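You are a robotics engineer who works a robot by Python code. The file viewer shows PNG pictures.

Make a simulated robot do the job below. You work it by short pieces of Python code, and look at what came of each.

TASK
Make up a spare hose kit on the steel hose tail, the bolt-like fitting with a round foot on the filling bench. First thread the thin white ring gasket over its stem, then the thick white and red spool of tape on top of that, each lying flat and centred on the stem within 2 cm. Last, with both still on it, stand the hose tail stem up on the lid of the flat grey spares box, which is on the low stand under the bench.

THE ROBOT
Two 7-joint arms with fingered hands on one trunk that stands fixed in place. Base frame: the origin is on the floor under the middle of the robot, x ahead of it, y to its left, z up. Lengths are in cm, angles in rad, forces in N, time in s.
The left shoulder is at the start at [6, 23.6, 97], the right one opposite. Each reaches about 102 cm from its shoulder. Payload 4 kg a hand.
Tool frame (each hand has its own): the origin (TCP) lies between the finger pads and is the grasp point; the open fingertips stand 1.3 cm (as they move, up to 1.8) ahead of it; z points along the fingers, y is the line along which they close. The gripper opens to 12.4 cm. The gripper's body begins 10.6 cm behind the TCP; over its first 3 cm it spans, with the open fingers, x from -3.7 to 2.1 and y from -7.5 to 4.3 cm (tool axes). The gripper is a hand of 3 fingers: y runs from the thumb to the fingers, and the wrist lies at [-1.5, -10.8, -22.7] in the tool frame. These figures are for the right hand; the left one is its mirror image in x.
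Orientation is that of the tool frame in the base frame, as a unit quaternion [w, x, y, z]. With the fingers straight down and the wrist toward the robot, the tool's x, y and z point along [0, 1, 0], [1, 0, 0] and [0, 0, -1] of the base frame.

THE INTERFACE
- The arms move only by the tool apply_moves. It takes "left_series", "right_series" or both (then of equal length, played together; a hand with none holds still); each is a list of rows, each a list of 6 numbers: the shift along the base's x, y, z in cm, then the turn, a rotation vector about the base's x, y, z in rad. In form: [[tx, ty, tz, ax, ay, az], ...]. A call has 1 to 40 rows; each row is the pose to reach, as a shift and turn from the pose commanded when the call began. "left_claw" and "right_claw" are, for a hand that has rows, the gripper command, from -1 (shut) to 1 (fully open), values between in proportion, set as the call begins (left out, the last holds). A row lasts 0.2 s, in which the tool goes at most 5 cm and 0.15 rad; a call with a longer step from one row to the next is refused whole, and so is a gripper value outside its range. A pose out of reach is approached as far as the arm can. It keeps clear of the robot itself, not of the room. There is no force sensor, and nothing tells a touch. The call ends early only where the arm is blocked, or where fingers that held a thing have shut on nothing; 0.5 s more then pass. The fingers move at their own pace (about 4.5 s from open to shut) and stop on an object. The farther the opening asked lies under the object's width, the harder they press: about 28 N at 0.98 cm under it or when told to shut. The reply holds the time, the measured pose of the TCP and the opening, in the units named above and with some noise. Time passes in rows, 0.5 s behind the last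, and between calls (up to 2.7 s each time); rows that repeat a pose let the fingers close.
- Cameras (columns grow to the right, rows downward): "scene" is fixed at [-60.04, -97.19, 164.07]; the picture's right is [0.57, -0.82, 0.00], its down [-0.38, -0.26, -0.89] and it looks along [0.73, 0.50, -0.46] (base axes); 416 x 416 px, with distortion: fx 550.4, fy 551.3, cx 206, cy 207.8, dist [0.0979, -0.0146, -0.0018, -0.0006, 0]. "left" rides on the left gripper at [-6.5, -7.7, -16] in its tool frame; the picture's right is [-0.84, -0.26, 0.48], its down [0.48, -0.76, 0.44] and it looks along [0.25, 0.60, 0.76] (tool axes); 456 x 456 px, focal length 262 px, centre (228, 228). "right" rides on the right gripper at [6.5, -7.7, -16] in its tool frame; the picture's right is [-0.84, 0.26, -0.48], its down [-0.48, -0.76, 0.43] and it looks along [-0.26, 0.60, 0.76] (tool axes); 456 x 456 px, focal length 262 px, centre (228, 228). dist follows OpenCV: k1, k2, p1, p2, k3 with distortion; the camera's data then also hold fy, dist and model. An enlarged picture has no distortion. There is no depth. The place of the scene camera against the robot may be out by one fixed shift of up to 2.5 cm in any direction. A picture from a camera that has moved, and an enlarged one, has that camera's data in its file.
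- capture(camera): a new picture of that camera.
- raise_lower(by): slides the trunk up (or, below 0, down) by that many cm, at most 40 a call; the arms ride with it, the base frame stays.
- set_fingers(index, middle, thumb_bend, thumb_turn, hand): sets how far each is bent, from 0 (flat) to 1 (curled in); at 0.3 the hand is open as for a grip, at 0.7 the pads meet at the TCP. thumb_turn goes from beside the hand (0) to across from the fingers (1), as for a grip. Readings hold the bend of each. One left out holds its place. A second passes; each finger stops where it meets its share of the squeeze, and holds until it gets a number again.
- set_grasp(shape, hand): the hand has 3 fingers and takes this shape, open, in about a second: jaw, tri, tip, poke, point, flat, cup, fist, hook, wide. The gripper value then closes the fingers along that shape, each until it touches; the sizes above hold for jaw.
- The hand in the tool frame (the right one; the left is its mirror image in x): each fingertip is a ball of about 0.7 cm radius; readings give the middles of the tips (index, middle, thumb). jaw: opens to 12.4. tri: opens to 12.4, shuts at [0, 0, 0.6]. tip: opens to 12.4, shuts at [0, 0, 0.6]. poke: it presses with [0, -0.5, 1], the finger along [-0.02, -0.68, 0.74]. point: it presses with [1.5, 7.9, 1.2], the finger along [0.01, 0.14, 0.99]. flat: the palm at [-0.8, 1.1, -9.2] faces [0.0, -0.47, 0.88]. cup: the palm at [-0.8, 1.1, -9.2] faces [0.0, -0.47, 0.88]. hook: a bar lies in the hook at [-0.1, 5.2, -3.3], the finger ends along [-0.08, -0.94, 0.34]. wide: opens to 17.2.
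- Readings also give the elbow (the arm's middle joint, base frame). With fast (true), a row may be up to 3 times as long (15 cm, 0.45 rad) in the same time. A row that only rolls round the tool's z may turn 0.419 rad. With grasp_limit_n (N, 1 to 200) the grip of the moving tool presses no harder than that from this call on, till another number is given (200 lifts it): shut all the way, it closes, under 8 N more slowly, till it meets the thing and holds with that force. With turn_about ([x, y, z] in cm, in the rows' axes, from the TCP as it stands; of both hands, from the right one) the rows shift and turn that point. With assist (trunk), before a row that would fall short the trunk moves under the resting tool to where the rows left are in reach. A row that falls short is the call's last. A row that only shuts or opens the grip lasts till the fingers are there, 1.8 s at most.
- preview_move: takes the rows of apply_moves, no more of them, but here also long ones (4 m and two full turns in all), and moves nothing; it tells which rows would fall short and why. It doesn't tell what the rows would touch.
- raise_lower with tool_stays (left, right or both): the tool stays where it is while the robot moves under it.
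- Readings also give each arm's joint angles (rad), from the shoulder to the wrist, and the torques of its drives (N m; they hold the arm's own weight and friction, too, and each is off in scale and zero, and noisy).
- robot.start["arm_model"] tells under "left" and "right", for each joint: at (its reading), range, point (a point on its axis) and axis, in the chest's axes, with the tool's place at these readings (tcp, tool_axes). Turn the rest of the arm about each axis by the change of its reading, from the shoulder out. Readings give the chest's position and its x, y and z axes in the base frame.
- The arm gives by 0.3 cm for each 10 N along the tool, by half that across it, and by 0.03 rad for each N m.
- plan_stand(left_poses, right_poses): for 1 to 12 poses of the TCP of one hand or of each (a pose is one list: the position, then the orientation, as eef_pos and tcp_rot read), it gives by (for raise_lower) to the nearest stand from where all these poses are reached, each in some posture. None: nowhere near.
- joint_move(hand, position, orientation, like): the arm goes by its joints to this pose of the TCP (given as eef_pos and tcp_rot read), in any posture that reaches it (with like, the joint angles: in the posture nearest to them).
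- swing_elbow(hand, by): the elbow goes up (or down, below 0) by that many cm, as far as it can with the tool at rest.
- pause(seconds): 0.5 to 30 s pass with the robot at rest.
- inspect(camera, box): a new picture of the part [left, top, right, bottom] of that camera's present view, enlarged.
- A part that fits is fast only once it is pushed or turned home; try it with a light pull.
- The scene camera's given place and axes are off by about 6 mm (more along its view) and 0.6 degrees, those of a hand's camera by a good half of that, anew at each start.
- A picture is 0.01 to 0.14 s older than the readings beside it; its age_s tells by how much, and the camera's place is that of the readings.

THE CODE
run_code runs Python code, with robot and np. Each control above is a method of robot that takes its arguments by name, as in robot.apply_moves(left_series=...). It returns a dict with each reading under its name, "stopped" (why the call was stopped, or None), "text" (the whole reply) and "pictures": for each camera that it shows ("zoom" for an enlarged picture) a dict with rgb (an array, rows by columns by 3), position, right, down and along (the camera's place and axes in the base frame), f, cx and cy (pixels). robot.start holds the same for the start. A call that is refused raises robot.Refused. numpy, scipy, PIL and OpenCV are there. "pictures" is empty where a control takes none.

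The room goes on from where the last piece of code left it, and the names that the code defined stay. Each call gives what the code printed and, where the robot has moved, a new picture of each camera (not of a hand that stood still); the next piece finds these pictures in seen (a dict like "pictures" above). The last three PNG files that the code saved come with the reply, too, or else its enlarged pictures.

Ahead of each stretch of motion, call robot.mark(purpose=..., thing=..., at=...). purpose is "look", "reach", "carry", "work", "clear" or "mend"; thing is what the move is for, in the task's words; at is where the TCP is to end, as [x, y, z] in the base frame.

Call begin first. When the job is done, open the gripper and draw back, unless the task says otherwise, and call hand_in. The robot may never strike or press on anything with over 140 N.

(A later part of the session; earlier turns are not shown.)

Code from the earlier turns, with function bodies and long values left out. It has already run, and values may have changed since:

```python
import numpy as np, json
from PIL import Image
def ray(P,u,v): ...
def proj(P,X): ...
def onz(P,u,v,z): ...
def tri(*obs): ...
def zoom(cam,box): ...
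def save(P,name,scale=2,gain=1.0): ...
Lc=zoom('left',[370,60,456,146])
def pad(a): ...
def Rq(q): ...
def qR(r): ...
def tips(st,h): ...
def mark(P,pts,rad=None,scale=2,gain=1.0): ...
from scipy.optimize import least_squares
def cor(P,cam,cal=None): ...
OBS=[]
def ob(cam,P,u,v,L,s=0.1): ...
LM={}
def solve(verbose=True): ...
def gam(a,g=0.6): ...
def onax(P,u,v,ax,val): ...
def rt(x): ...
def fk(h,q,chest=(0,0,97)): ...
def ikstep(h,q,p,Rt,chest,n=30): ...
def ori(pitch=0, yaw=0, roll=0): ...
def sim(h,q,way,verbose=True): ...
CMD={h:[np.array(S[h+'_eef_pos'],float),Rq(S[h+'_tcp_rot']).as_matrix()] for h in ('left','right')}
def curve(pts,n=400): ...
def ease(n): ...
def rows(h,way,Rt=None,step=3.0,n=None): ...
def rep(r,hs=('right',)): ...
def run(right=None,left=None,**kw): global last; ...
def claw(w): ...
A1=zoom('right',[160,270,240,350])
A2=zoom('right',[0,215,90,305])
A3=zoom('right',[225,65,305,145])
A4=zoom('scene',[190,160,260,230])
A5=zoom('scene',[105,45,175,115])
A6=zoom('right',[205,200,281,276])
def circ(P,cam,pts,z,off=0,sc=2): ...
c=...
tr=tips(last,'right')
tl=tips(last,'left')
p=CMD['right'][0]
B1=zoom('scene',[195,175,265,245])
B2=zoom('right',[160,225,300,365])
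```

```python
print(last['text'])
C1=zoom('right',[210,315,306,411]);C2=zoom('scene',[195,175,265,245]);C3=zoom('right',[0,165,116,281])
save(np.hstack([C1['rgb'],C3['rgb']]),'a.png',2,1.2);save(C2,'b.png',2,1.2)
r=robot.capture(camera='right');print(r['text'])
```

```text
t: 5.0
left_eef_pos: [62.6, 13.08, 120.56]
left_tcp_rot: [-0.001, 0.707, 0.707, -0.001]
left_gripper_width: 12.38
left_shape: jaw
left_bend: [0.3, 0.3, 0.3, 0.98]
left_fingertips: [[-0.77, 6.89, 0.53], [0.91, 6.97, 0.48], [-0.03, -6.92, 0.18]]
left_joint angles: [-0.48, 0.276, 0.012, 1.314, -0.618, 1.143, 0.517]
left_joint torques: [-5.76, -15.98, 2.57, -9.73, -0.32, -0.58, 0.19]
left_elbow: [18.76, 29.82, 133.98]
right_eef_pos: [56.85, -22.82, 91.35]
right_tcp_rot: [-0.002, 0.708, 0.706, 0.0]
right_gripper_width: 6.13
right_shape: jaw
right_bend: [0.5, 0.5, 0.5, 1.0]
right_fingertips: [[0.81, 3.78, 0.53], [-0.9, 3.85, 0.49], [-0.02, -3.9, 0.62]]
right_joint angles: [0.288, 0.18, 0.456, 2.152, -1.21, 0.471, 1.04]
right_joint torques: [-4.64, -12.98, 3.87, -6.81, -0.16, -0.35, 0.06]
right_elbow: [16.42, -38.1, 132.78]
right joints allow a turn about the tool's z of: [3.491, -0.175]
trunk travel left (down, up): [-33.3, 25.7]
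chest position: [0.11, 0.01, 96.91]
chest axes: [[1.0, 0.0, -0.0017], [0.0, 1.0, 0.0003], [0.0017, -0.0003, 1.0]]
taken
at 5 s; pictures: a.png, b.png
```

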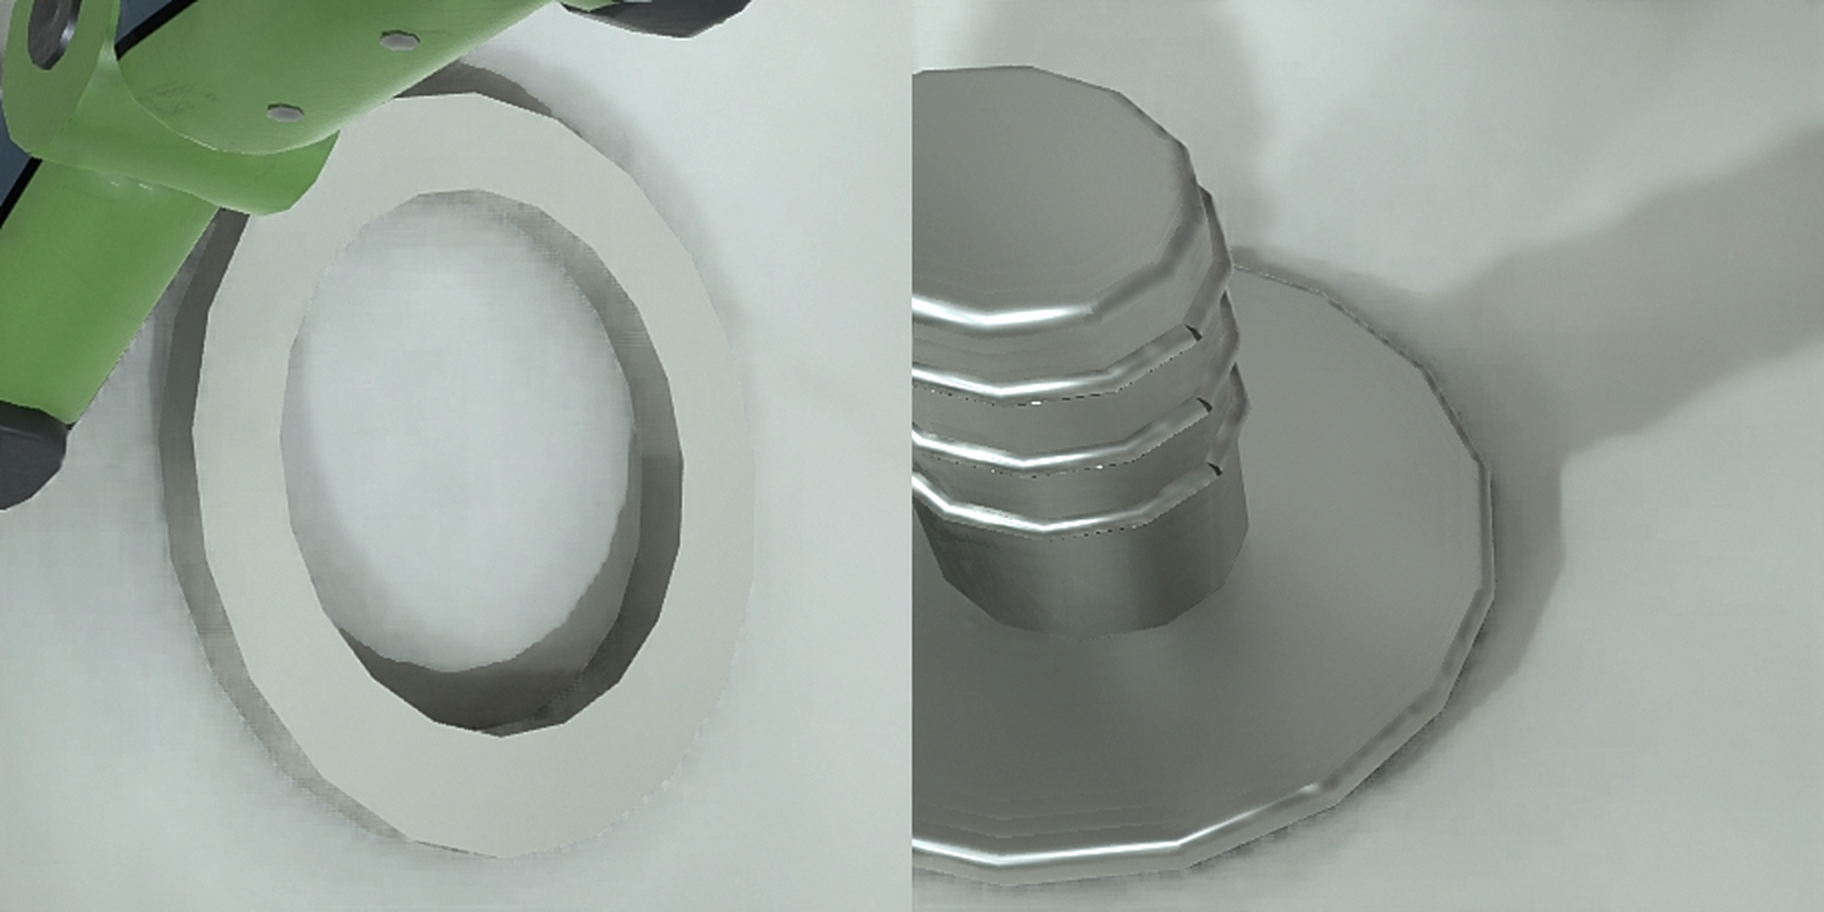

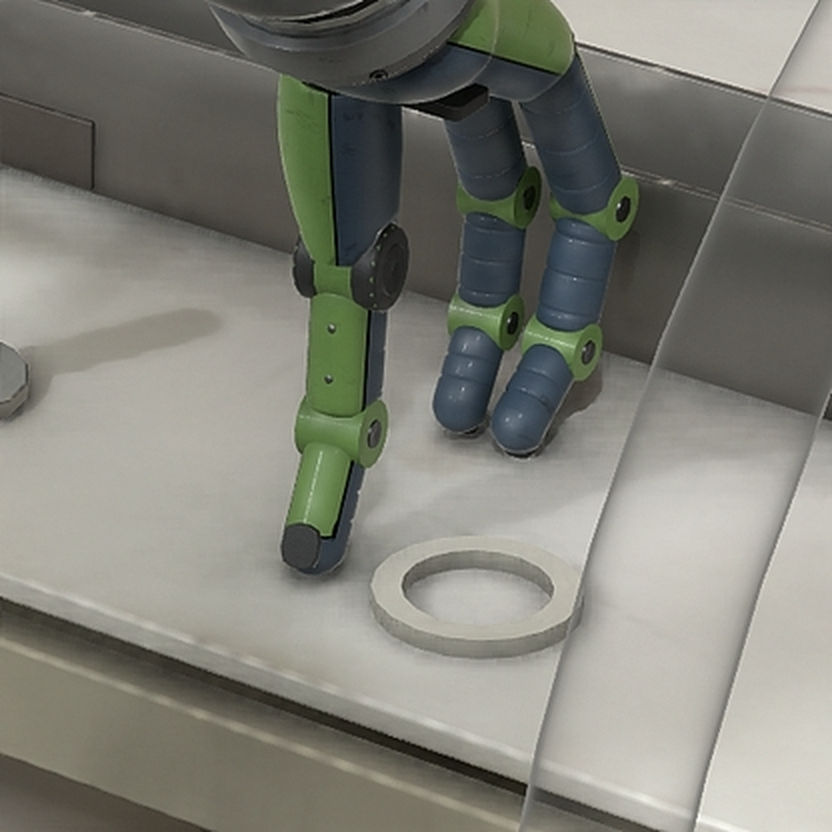

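```python
c=circ(C1,'right',[(418,194),(480,190),(539,208),(593,250),(637,306),(668,378),(683,461),(680,546),(659,623),(619,685),(564,723),(501,736),(434,721),(373,678),(322,611),(292,530),(280,440),(290,352)],90.46);ob('right',C1,*c,'gasket2',.06)
ob('scene',C2,478/2,588/2,'gasket2')
c=circ(C3,'right',[(1030,67),(1120,92),(1185,150),(1195,215),(1162,275),(1090,312),(990,321)],94.88,912);ob('right',C3,*c,'stem',.1)
c=circ(C3,'right',[(1235,266),(1325,296),(1418,365),(1478,465),(1482,585),(1432,700),(1330,788),(1180,845),(1000,860)],90.45,912);ob('right',C3,*c,'foot',.06)
tr=tips(last,'right')
ob('scene',C2,461/2,403/2,tr[0]);ob('scene',C2,520/2,424/2,tr[1]);ob('scene',C2,320/2,544/2,tr[2])
solve()
```

```text
circle [ 53.564 -26.903  90.46 ] d 3.60 rms 0.007
circle [54.944 -9.916 94.88 ] d 1.69 rms 0.006
circle [54.877 -9.946 90.45 ] d 4.87 rms 0.019
scene [-1.487 -1.481 -1.563] [-0.225 -0.094 -0.431] sd [0.295 0.276 0.26 ]
left [ 0.09   0.384 -0.261] [-0.059  0.114  0.029] sd [0.11  0.129 0.176]
right [-0.373 -0.387 -0.206] [ 0.053 -0.084  0.169] sd [0.062 0.079 0.1  ]
b1 [ 98.204 -24.676  90.749] sd [0.396 0.151 0.241]
b2 [ 98.292 -20.673  90.715] sd [0.329 0.138 0.215]
foot [54.905 -9.915 90.445] sd [0.097 0.097 0.159]
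gasket [ 56.941 -22.939  90.473] sd [0.09  0.065 0.122]
gasket2 [ 53.564 -26.905  90.479] sd [0.086 0.081 0.109]
m1 [85.519  5.791 92.831] sd [0.219 0.127 0.204]
m2 [85.747 10.331 92.473] sd [0.216 0.138 0.175]
p1 [ 90.283 -19.696  90.106] sd [0.191 0.089 0.133]
p2 [ 90.247 -25.555  90.217] sd [0.189 0.09  0.13 ]
p3 [100.212 -19.744  90.162] sd [0.275 0.115 0.184]
spool [57.102  2.238 91.336] sd [0.145 0.125 0.146]
stem [54.967 -9.892 94.944] sd [0.111 0.109 0.162]
res [0.2 0.8 1.5 1.2 1.9 1.3 0.4 0.3 0.5 0.  0.  0.2 0.8 0.2 0.6 0.1 0.6 0.1
 0.  0.5 0.4 0.2 1.  0.1 0.1 0.4 0.3 0.4 0.2 0.4 0.2 0.3 0.4 0.3 0.6 0.4
 0.5 0.8 0.2 0.2 0.2 0.4 1.2 0.7 1.3 1.  0.4 0.5 1.  0.  0.  0.5 0.4 0.7
 1.1 1. ]
at 5 s; pictures: none, as the robot has not moved
```

```python
g=LM['gasket2'];p=CMD['right'][0]
robot.mark(purpose='mend',thing='thin white ring gasket',at=[float(g[0]),float(g[1]),91.3])
tx,ty=g[0]+0.05,g[1]+0.03
r=run(right=rows('right',[(p[0],p[1],93.2),(tx,ty,93.2),(tx,ty,91.17)],step=1.5),right_claw=claw(6.9))
B1=zoom('scene',[195,175,265,245]);B2=zoom('right',[160,235,300,375])
save(B1,'a.png',2,1.3);save(B2,'b.png',2,1.3)
```

```text
t 7.0 stopped None chest [0.1, 0.01, 96.91]
right [53.66, -27.05, 91.35] cmd [ 53.614 -26.875  91.17 ] [-0.001, 0.707, 0.707, 0.0] w 6.89 elbow [12.22, -37.76, 133.76]
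 tips [[0.72, 4.1, 0.53], [-0.91, 4.16, 0.45], [0.05, -4.34, 0.62]] bend [0.48, 0.48, 0.48, 1.0]
 base tips [[57.76, -26.33, 90.82], [57.82, -27.96, 90.89], [49.32, -27.0, 90.74]]
 q [0.377, 0.066, 0.424, 2.234, -1.093, 0.372, 0.869] tau [-3.82, -11.64, 3.3, -6.83, -0.15, -0.49, 0.12]
at 7 s; pictures: scene, right, a.png, b.png
```

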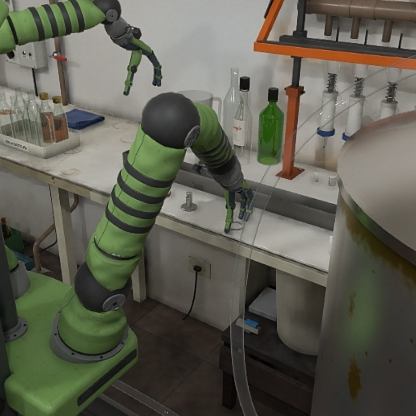

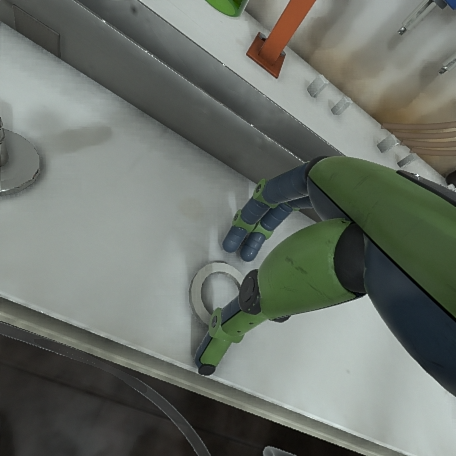

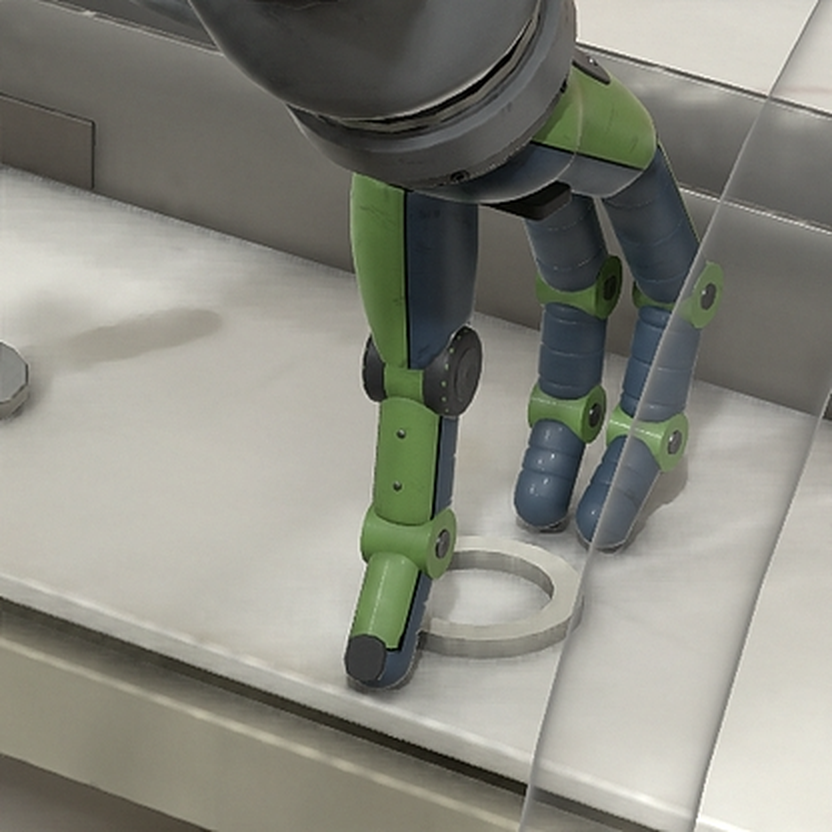

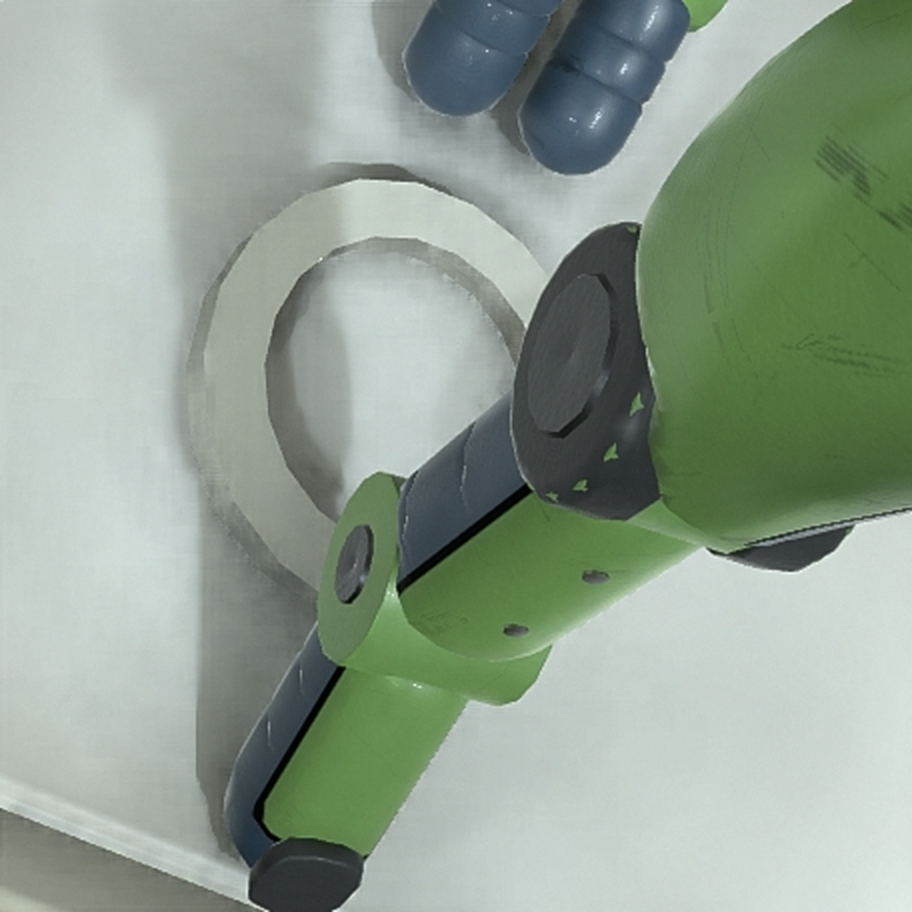

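```python
robot.mark(purpose='reach',thing='thin white ring gasket',at=[float(g[0]),float(g[1]),91.3])
r=run(right=[[-0.03,0.15,-0.08,0,0,0]]*5,right_claw=claw(3.8),grasp_limit_n=10)
B1=zoom('scene',[195,175,265,245]);B2=zoom('right',[160,235,300,375])
save(B1,'a.png',2,1.3);save(B2,'b.png',2,1.3)
```

```text
t 8.2 stopped None chest [0.08, 0.01, 96.91]
right [53.64, -26.76, 91.26] cmd [ 53.584 -26.725  91.09 ] [-0.002, 0.707, 0.707, -0.002] w 4.5 elbow [12.22, -37.76, 133.76]
 tips [[0.81, 2.74, 0.42], [-0.94, 2.87, 0.34], [0.0, -3.13, 0.76]] bend [0.57, 0.56, 0.55, 1.0]
 base tips [[56.38, -25.95, 90.82], [56.51, -27.7, 90.9], [50.51, -26.76, 90.52]]
 q [0.374, 0.066, 0.428, 2.236, -1.091, 0.375, 0.871] tau [-3.25, -10.87, 3.2, -6.13, 0.03, -0.44, 0.06]
at 8 s; pictures: scene, right, a.png, b.png
```

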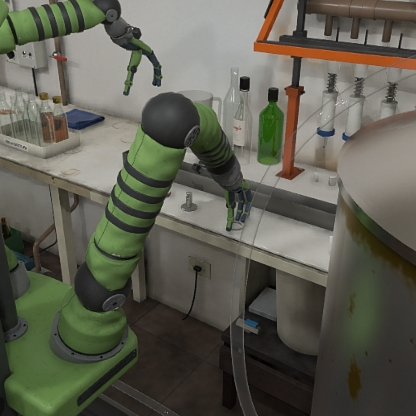

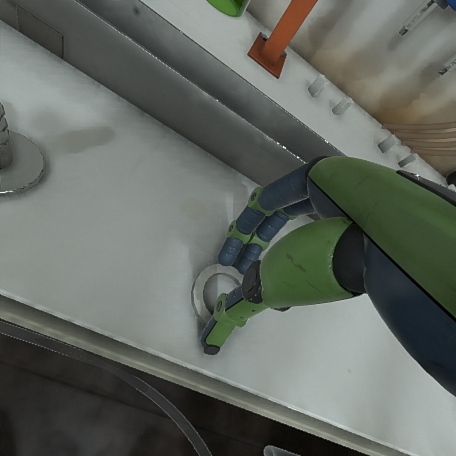

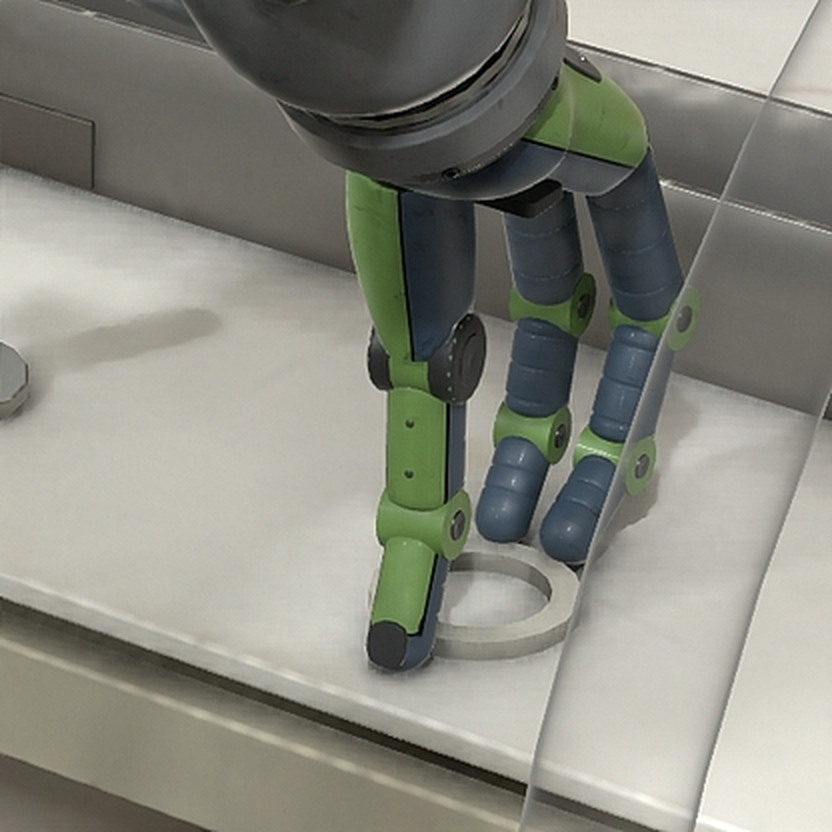

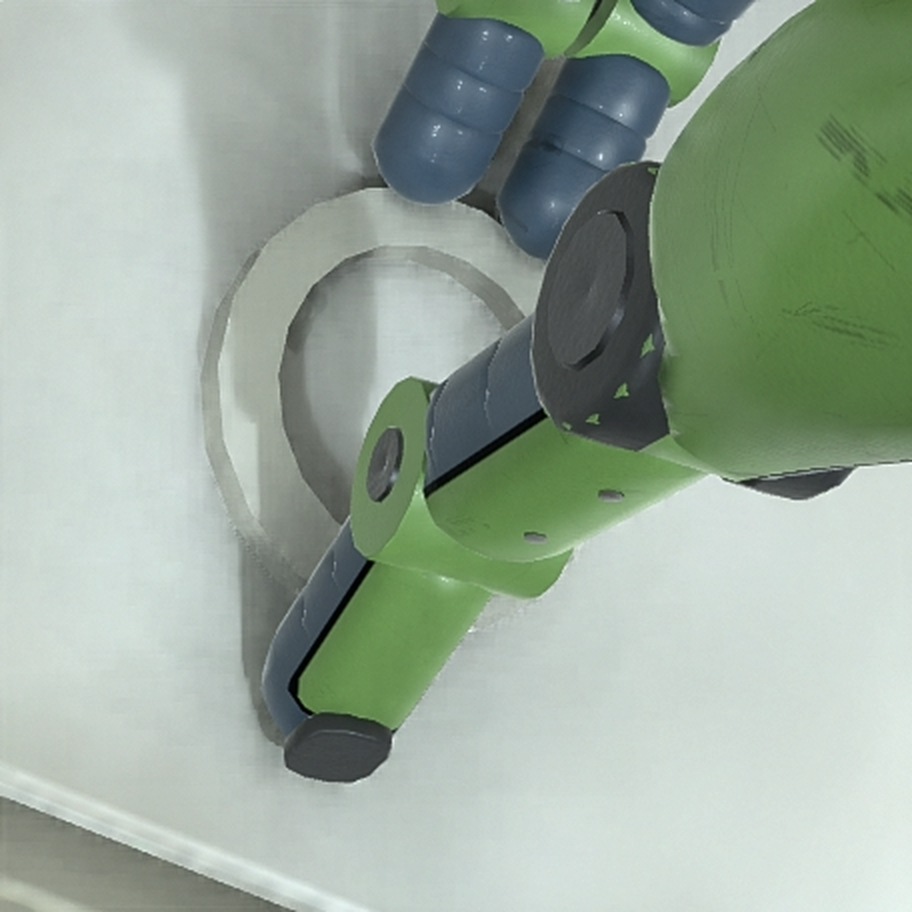

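```python
st=(LM['stem']+LM['foot'])/2
robot.mark(purpose='carry',thing='thin white ring gasket',at=[float(st[0]),float(st[1]),91.9])
p=CMD['right'][0]
r=run(right=rows('right',[(p[0]+0.1,p[1]+0.3,93.3)],step=1.0))
B1=zoom('scene',[195,175,265,245]);B2=zoom('right',[160,235,300,375])
save(B1,'a.png',2,1.3);save(B2,'b.png',2,1.3)
```

```text
t 9.6 stopped None chest [0.1, 0.01, 96.91]
right [53.59, -26.6, 93.46] cmd [ 53.684 -26.425  93.3  ] [-0.001, 0.707, 0.707, -0.001] w 4.0 elbow [11.32, -37.41, 134.11]
 tips [[0.73, 2.61, 0.46], [-0.9, 2.95, 0.52], [-0.14, -2.8, 0.68]] bend [0.58, 0.56, 0.57, 1.0]
 base tips [[56.2, -25.87, 92.99], [56.54, -27.5, 92.93], [50.79, -26.74, 92.79]]
 q [0.37, 0.035, 0.443, 2.208, -0.97, 0.41, 0.764] tau [-3.61, -11.72, 3.59, -7.39, -0.07, -0.54, 0.09]
at 10 s; pictures: scene, right, a.png, b.png
```

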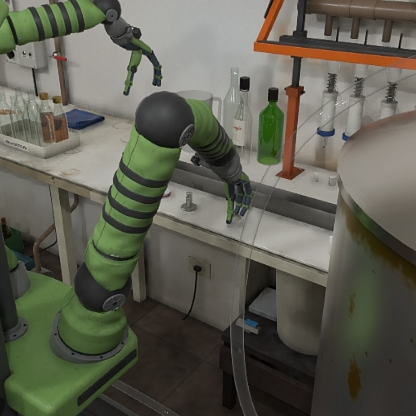

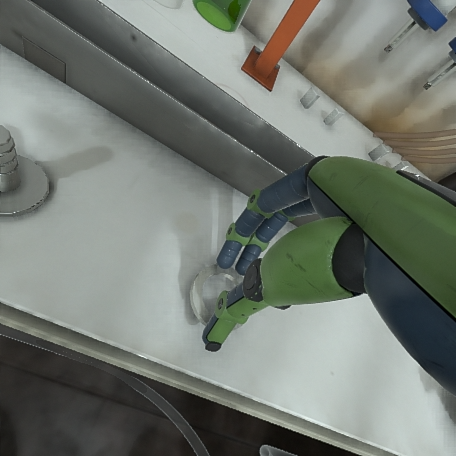

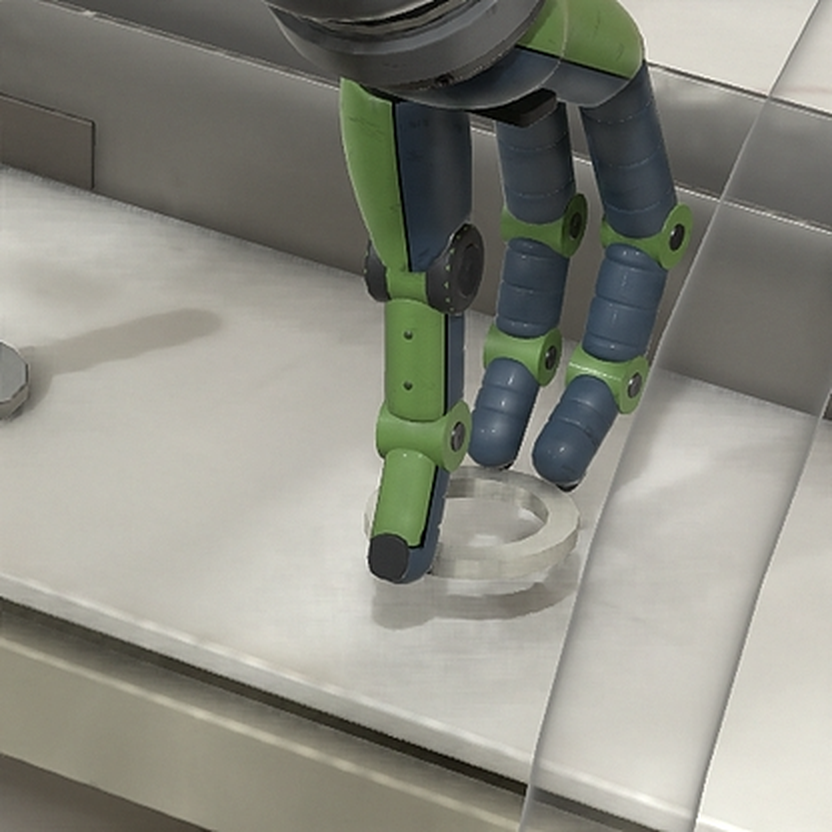

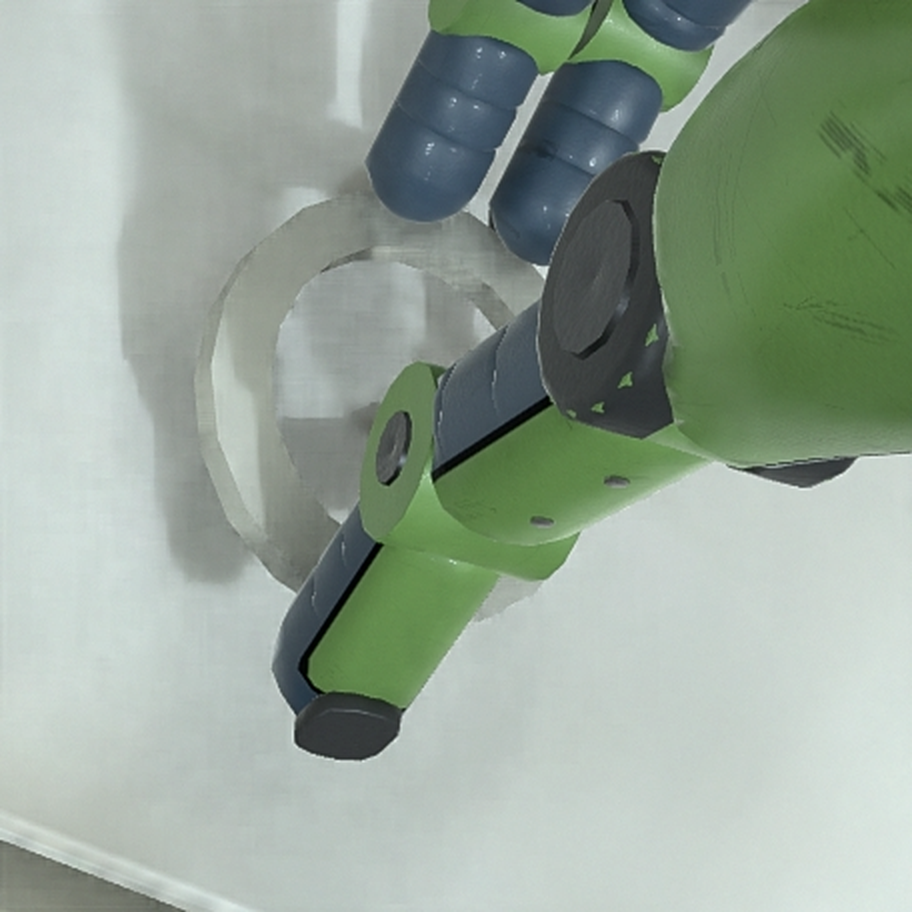

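```python
D1=zoom('scene',[212,198,252,238]);D2=zoom('right',[178,252,268,342])
def stretch(a):
    a=a.astype(float);lo,hi=np.percentile(a,3),np.percentile(a,99.5);return (255*np.clip((a-lo)/(hi-lo),0,1)**1.3).astype(np.uint8)
save(stretch(D1['rgb']),'a.png',2);save(stretch(D2['rgb']),'b.png',2)
```

```text
at 10 s; pictures: a.png, b.png
```

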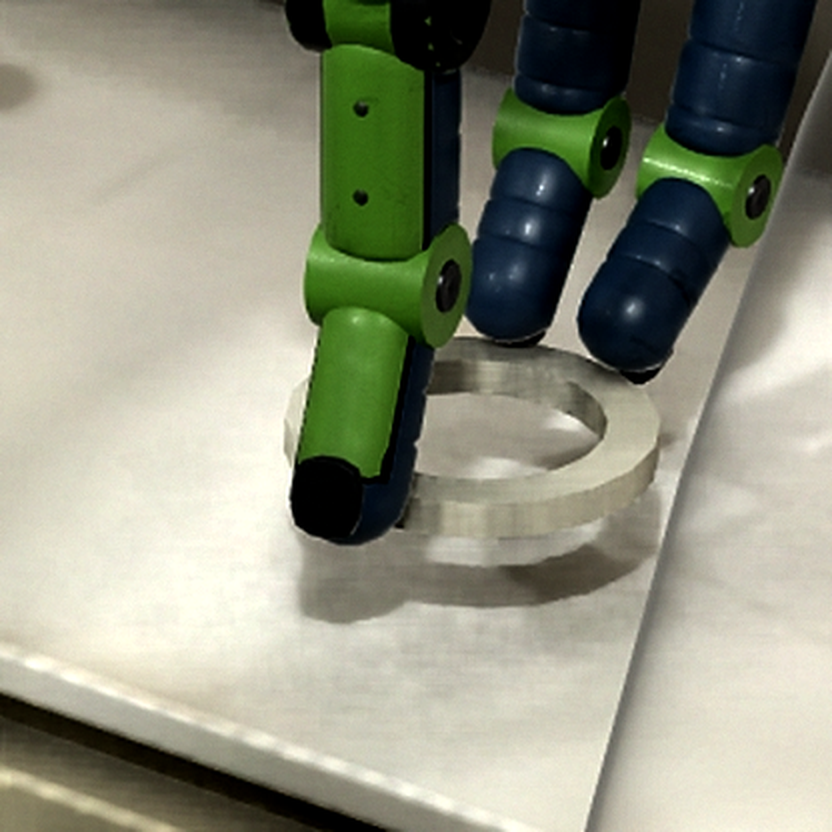

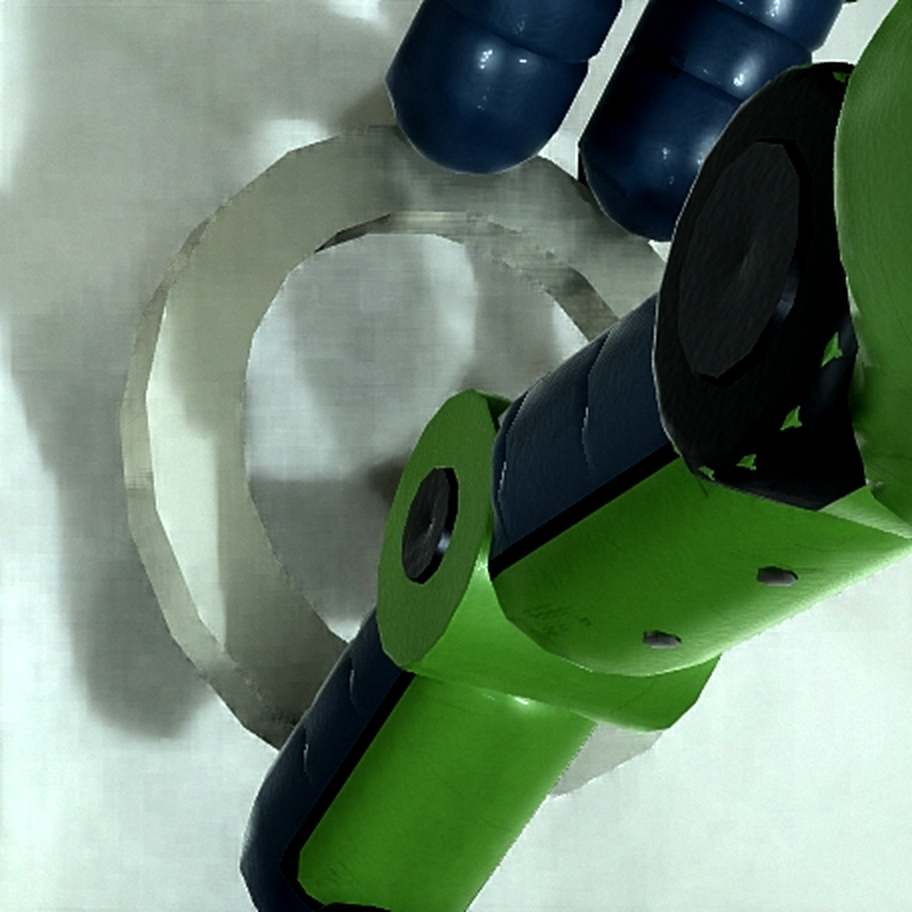

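```python
def fitring(sets,x0,tiltprior=0.2):
    # sets: (P,cam,pts(2x px),radius,dz,off)
    def res(x):
        n=np.array([x[3],x[4],1.]);n/=np.linalg.norm(n);out=[x[3]/tiltprior*0.02,x[4]/tiltprior*0.02]
        for P,cam,pts,rad,dz,off in sets:
            Q=cor(P,cam);c=x[:3]+n*dz
            for u,v in pts:
                o,d=ray(Q,(u-off)/2,v/2);X=o+d*((c-o)@n)/(d@n);out.append((np.linalg.norm(X-c)-rad)*(0.5 if cam=='scene' else 1))
        return np.array(out)
    s=least_squares(res,np.r_[x0,0,0]);print('ring',s.x[:3],'tilt deg',np.degrees(s.x[3:]),'rms %.3f'%s.fun.std());return s.x
x=fitring([(D2,'right',[(393,211),(465,212),(531,238),(586,283),(327,241),(275,297),(245,375),(245,470),(275,560),(330,630)],1.8,0,0),
 (D2,'right',[(376,127),(287,152),(215,213),(165,297),(146,402),(158,515),(198,615),(545,158),(655,250),(645,750),(570,792)],2.5,0,0),
 (D1,'scene',[(470,337),(560,351),(640,392),(658,425),(634,466),(580,492),(500,504),(440,502),(284,420)],2.5,0,0),
 (D1,'scene',[(470,360),(550,373),(606,420),(580,458),(480,480)],1.8,0,0)],[53.5,-26.6,92.5])
off=x[:3]-np.array(last['right_eef_pos']);print(off)
```

```text
ring [ 53.733 -26.636  92.348] tilt deg [2.015 1.071] rms 0.022
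[ 0.143 -0.036 -1.112]
at 10 s; pictures: none, as the robot has not moved
```

```python
p=CMD['right'][0];tx,ty=st[0]-off[0],st[1]-off[1]
r=run(right=rows('right',[(p[0]+0.2,p[1]+3,97.8),(tx,ty-4,97.9),(tx,ty,97.5)],step=2.5))
E1=zoom('scene',[155,160,225,230]);E2=zoom('right',[165,245,285,365])
save(E1,'a.png',2,1.3);save(E2,'b.png',2,1.3)
```

```text
t 12.2 stopped None chest [0.12, 0.04, 96.89]
right [54.72, -10.04, 97.72] cmd [54.793 -9.867 97.5  ] [-0.001, 0.707, 0.707, -0.001] w 4.04 elbow [17.98, -35.63, 133.01]
 tips [[0.73, 2.61, 0.46], [-0.86, 2.81, 0.5], [0.06, -2.92, 0.71]] bend [0.58, 0.56, 0.57, 1.0]
 base tips [[57.33, -9.31, 97.25], [57.53, -10.9, 97.21], [51.8, -9.98, 97.02]]
 q [0.101, 0.227, 0.648, 2.066, -1.15, 0.775, 1.208] tau [-4.96, -12.63, 4.48, -7.86, -0.43, -0.19, 0.14]
at 12 s; pictures: scene, right, a.png, b.png
```

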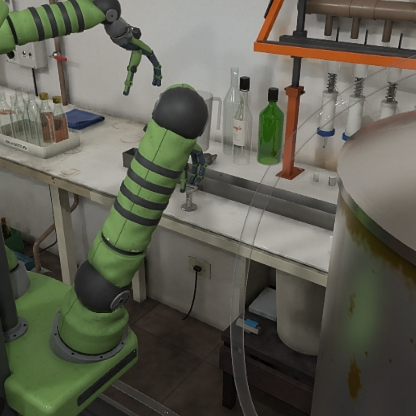

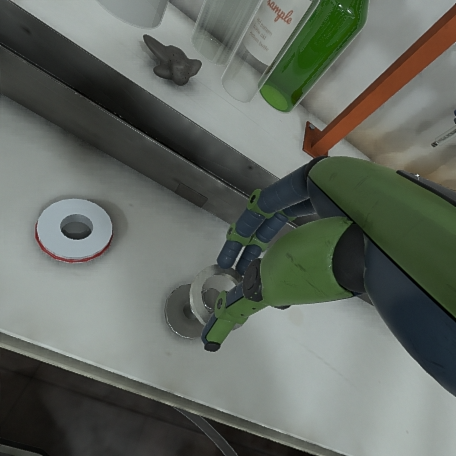

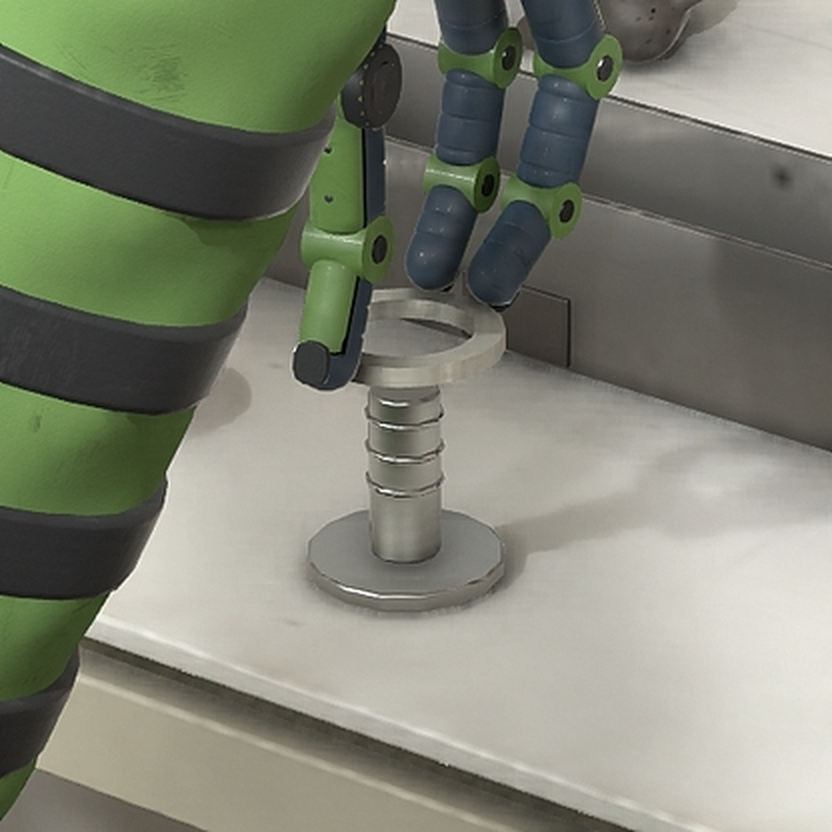

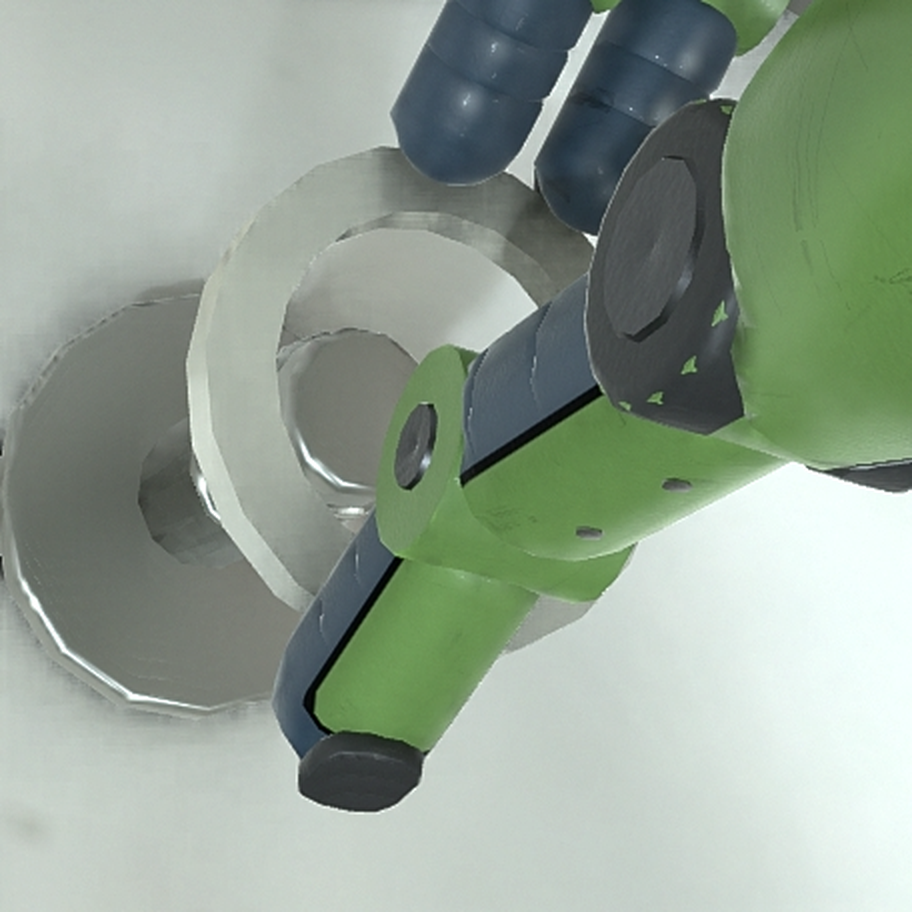

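```python
c=circ(E2,'right',[(352,329),(390,340),(320,336),(294,364),(286,405),(300,450),(330,483),(368,493)],94.88);ob('right',E2,*c,'stem',.06)
c=circ(E2,'right',[(135,302),(65,345),(20,408),(6,490),(20,580),(62,655),(130,703),(205,712),(265,696)],90.42);ob('right',E2,*c,'foot',.06)
x=fitring([(E2,'right',[(398,212),(450,213),(500,233),(540,267),(345,235),(305,275),(282,335),(280,405),(300,472)],1.8,0,0),
 (E2,'right',[(383,148),(318,167),(262,213),(224,277),(209,355),(217,440),(247,517),(300,585),(510,172),(585,235),(587,615),(530,645)],2.5,0,0),
 (E1,'scene',[(400,288),(450,295),(496,317),(505,333),(492,355),(460,366),(410,371)],2.5,0,0)],[55,-10,96.6])
print(x[:3]-np.array(last['right_eef_pos']))
E3=zoom('right',[28,185,120,277]);save(E3,'a.png',2,1.3)
E4=zoom('right',[130,20,210,100]);save(E4,'b.png',2,1.5)
```

```text
circle [54.998 -9.924 94.88 ] d 1.70 rms 0.009
circle [54.98 -9.93 90.42] d 4.92 rms 0.026
ring [ 54.846 -10.061  96.655] tilt deg [ 2.238 -0.202] rms 0.022
[ 0.126 -0.021 -1.065]
at 12 s; pictures: a.png, b.png
```

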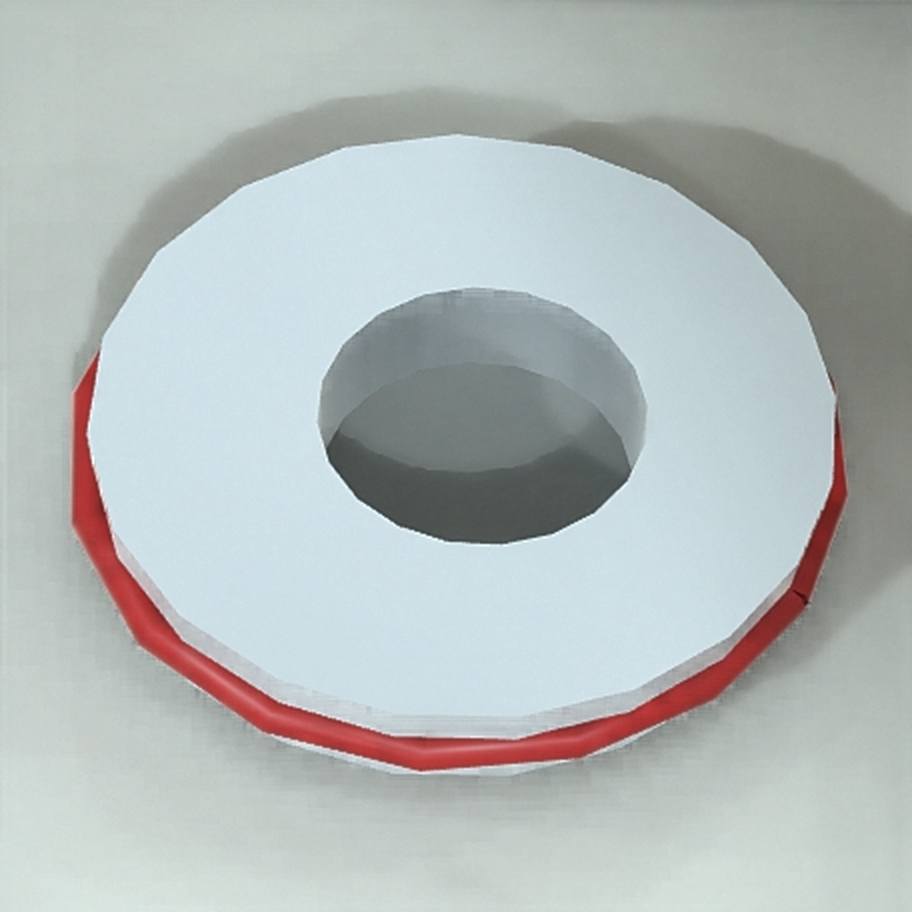

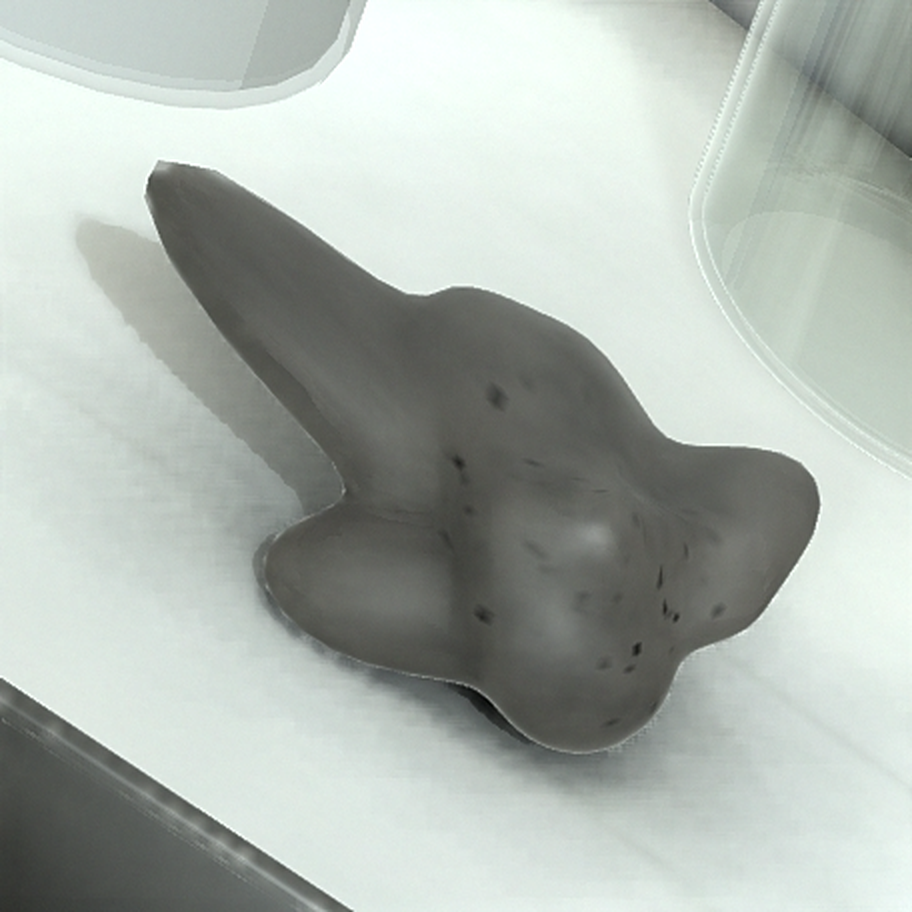

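```python
c=circ(E3,'right',[(457,134),(568,147),(668,185),(749,243),(807,316),(836,399),(832,485),(797,567),(731,637),(638,688),(526,715),(406,713),(286,684),(185,626),(117,535),(87,430),(104,335),(159,251),(243,187),(345,148)],91.36);ob('right',E3,*c,'spool',.06)
circ(E3,'right',[(477,287),(525,292),(571,308),(609,335),(636,370),(647,409),(643,449),(624,486),(594,515),(551,536),(500,545),(448,541),(399,526),(358,498),(330,461),(318,420),(323,379),(346,342),(381,313),(426,294)],91.36)
ob('right',E4,496/2,396/2,'m1')
solve()
p=CMD['right'][0]
r=run(right=rows('right',[(p[0]+0.13,p[1]+0.08,96),(p[0]+0.15,p[1]+0.08,91.93)],step=1.2))
E1=zoom('scene',[155,160,225,230]);E2=zoom('right',[165,235,285,355])
save(E1,'a.png',2,1.3);save(E2,'b.png',2,1.3)
```

```text
circle [56.97  2.06 91.36] d 5.41 rms 0.010
circle [56.975  2.056 91.36 ] d 2.39 rms 0.005
scene [-1.487 -1.512 -1.551] [-0.237 -0.094 -0.43 ] sd [0.29  0.271 0.254]
left [ 0.085  0.325 -0.338] [-0.182  0.162 -0.027] sd [0.11  0.12  0.161]
right [-0.375 -0.422 -0.231] [-0.011 -0.087  0.195] sd [0.058 0.064 0.086]
b1 [ 98.124 -24.707  90.776] sd [0.386 0.143 0.238]
b2 [ 98.25  -20.69   90.722] sd [0.321 0.13  0.21 ]
foot [54.924 -9.895 90.458] sd [0.074 0.059 0.106]
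gasket [ 56.938 -22.931  90.468] sd [0.089 0.064 0.122]
gasket2 [ 53.56  -26.904  90.479] sd [0.084 0.08  0.109]
m1 [85.498  5.772 92.786] sd [0.201 0.101 0.163]
m2 [85.692 10.292 92.49 ] sd [0.206 0.132 0.171]
p1 [ 90.235 -19.717  90.124] sd [0.184 0.084 0.13 ]
p2 [ 90.204 -25.573  90.233] sd [0.182 0.085 0.127]
p3 [100.183 -19.768  90.154] sd [0.269 0.106 0.18 ]
spool [56.988  2.111 91.371] sd [0.098 0.077 0.143]
stem [54.967 -9.878 94.962] sd [0.076 0.059 0.098]
res [0.2 0.8 1.5 1.2 1.9 1.2 0.5 0.3 0.5 0.5 0.6 0.3 0.8 0.1 0.5 0.2 0.5 0.2
 0.1 0.4 0.4 0.3 0.9 0.1 0.1 0.4 0.3 0.4 0.2 0.4 0.1 0.5 0.4 0.3 0.7 0.5
 0.5 0.8 0.2 0.2 0.2 0.4 1.2 0.7 1.3 1.  0.5 0.5 1.  0.  0.  0.4 0.5 0.7
 1.1 1.  0.1 0.6 0.6 0.5]
t 13.9 stopped None chest [0.12, 0.03, 96.89]
right [54.93, -9.95, 92.16] cmd [54.943 -9.787 91.93 ] [-0.001, 0.707, 0.707, -0.001] w 4.04 elbow [21.11, -35.41, 132.29]
 tips [[0.73, 2.61, 0.46], [-0.86, 2.81, 0.5], [0.06, -2.92, 0.71]] bend [0.58, 0.56, 0.57, 1.0]
 base tips [[57.54, -9.22, 91.69], [57.74, -10.81, 91.65], [52.01, -9.89, 91.46]]
 q [0.075, 0.3, 0.581, 2.143, -1.342, 0.714, 1.398] tau [-5.15, -13.68, 4.33, -6.53, -0.42, -0.21, 0.14]
at 14 s; pictures: scene, right, a.png, b.png
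```

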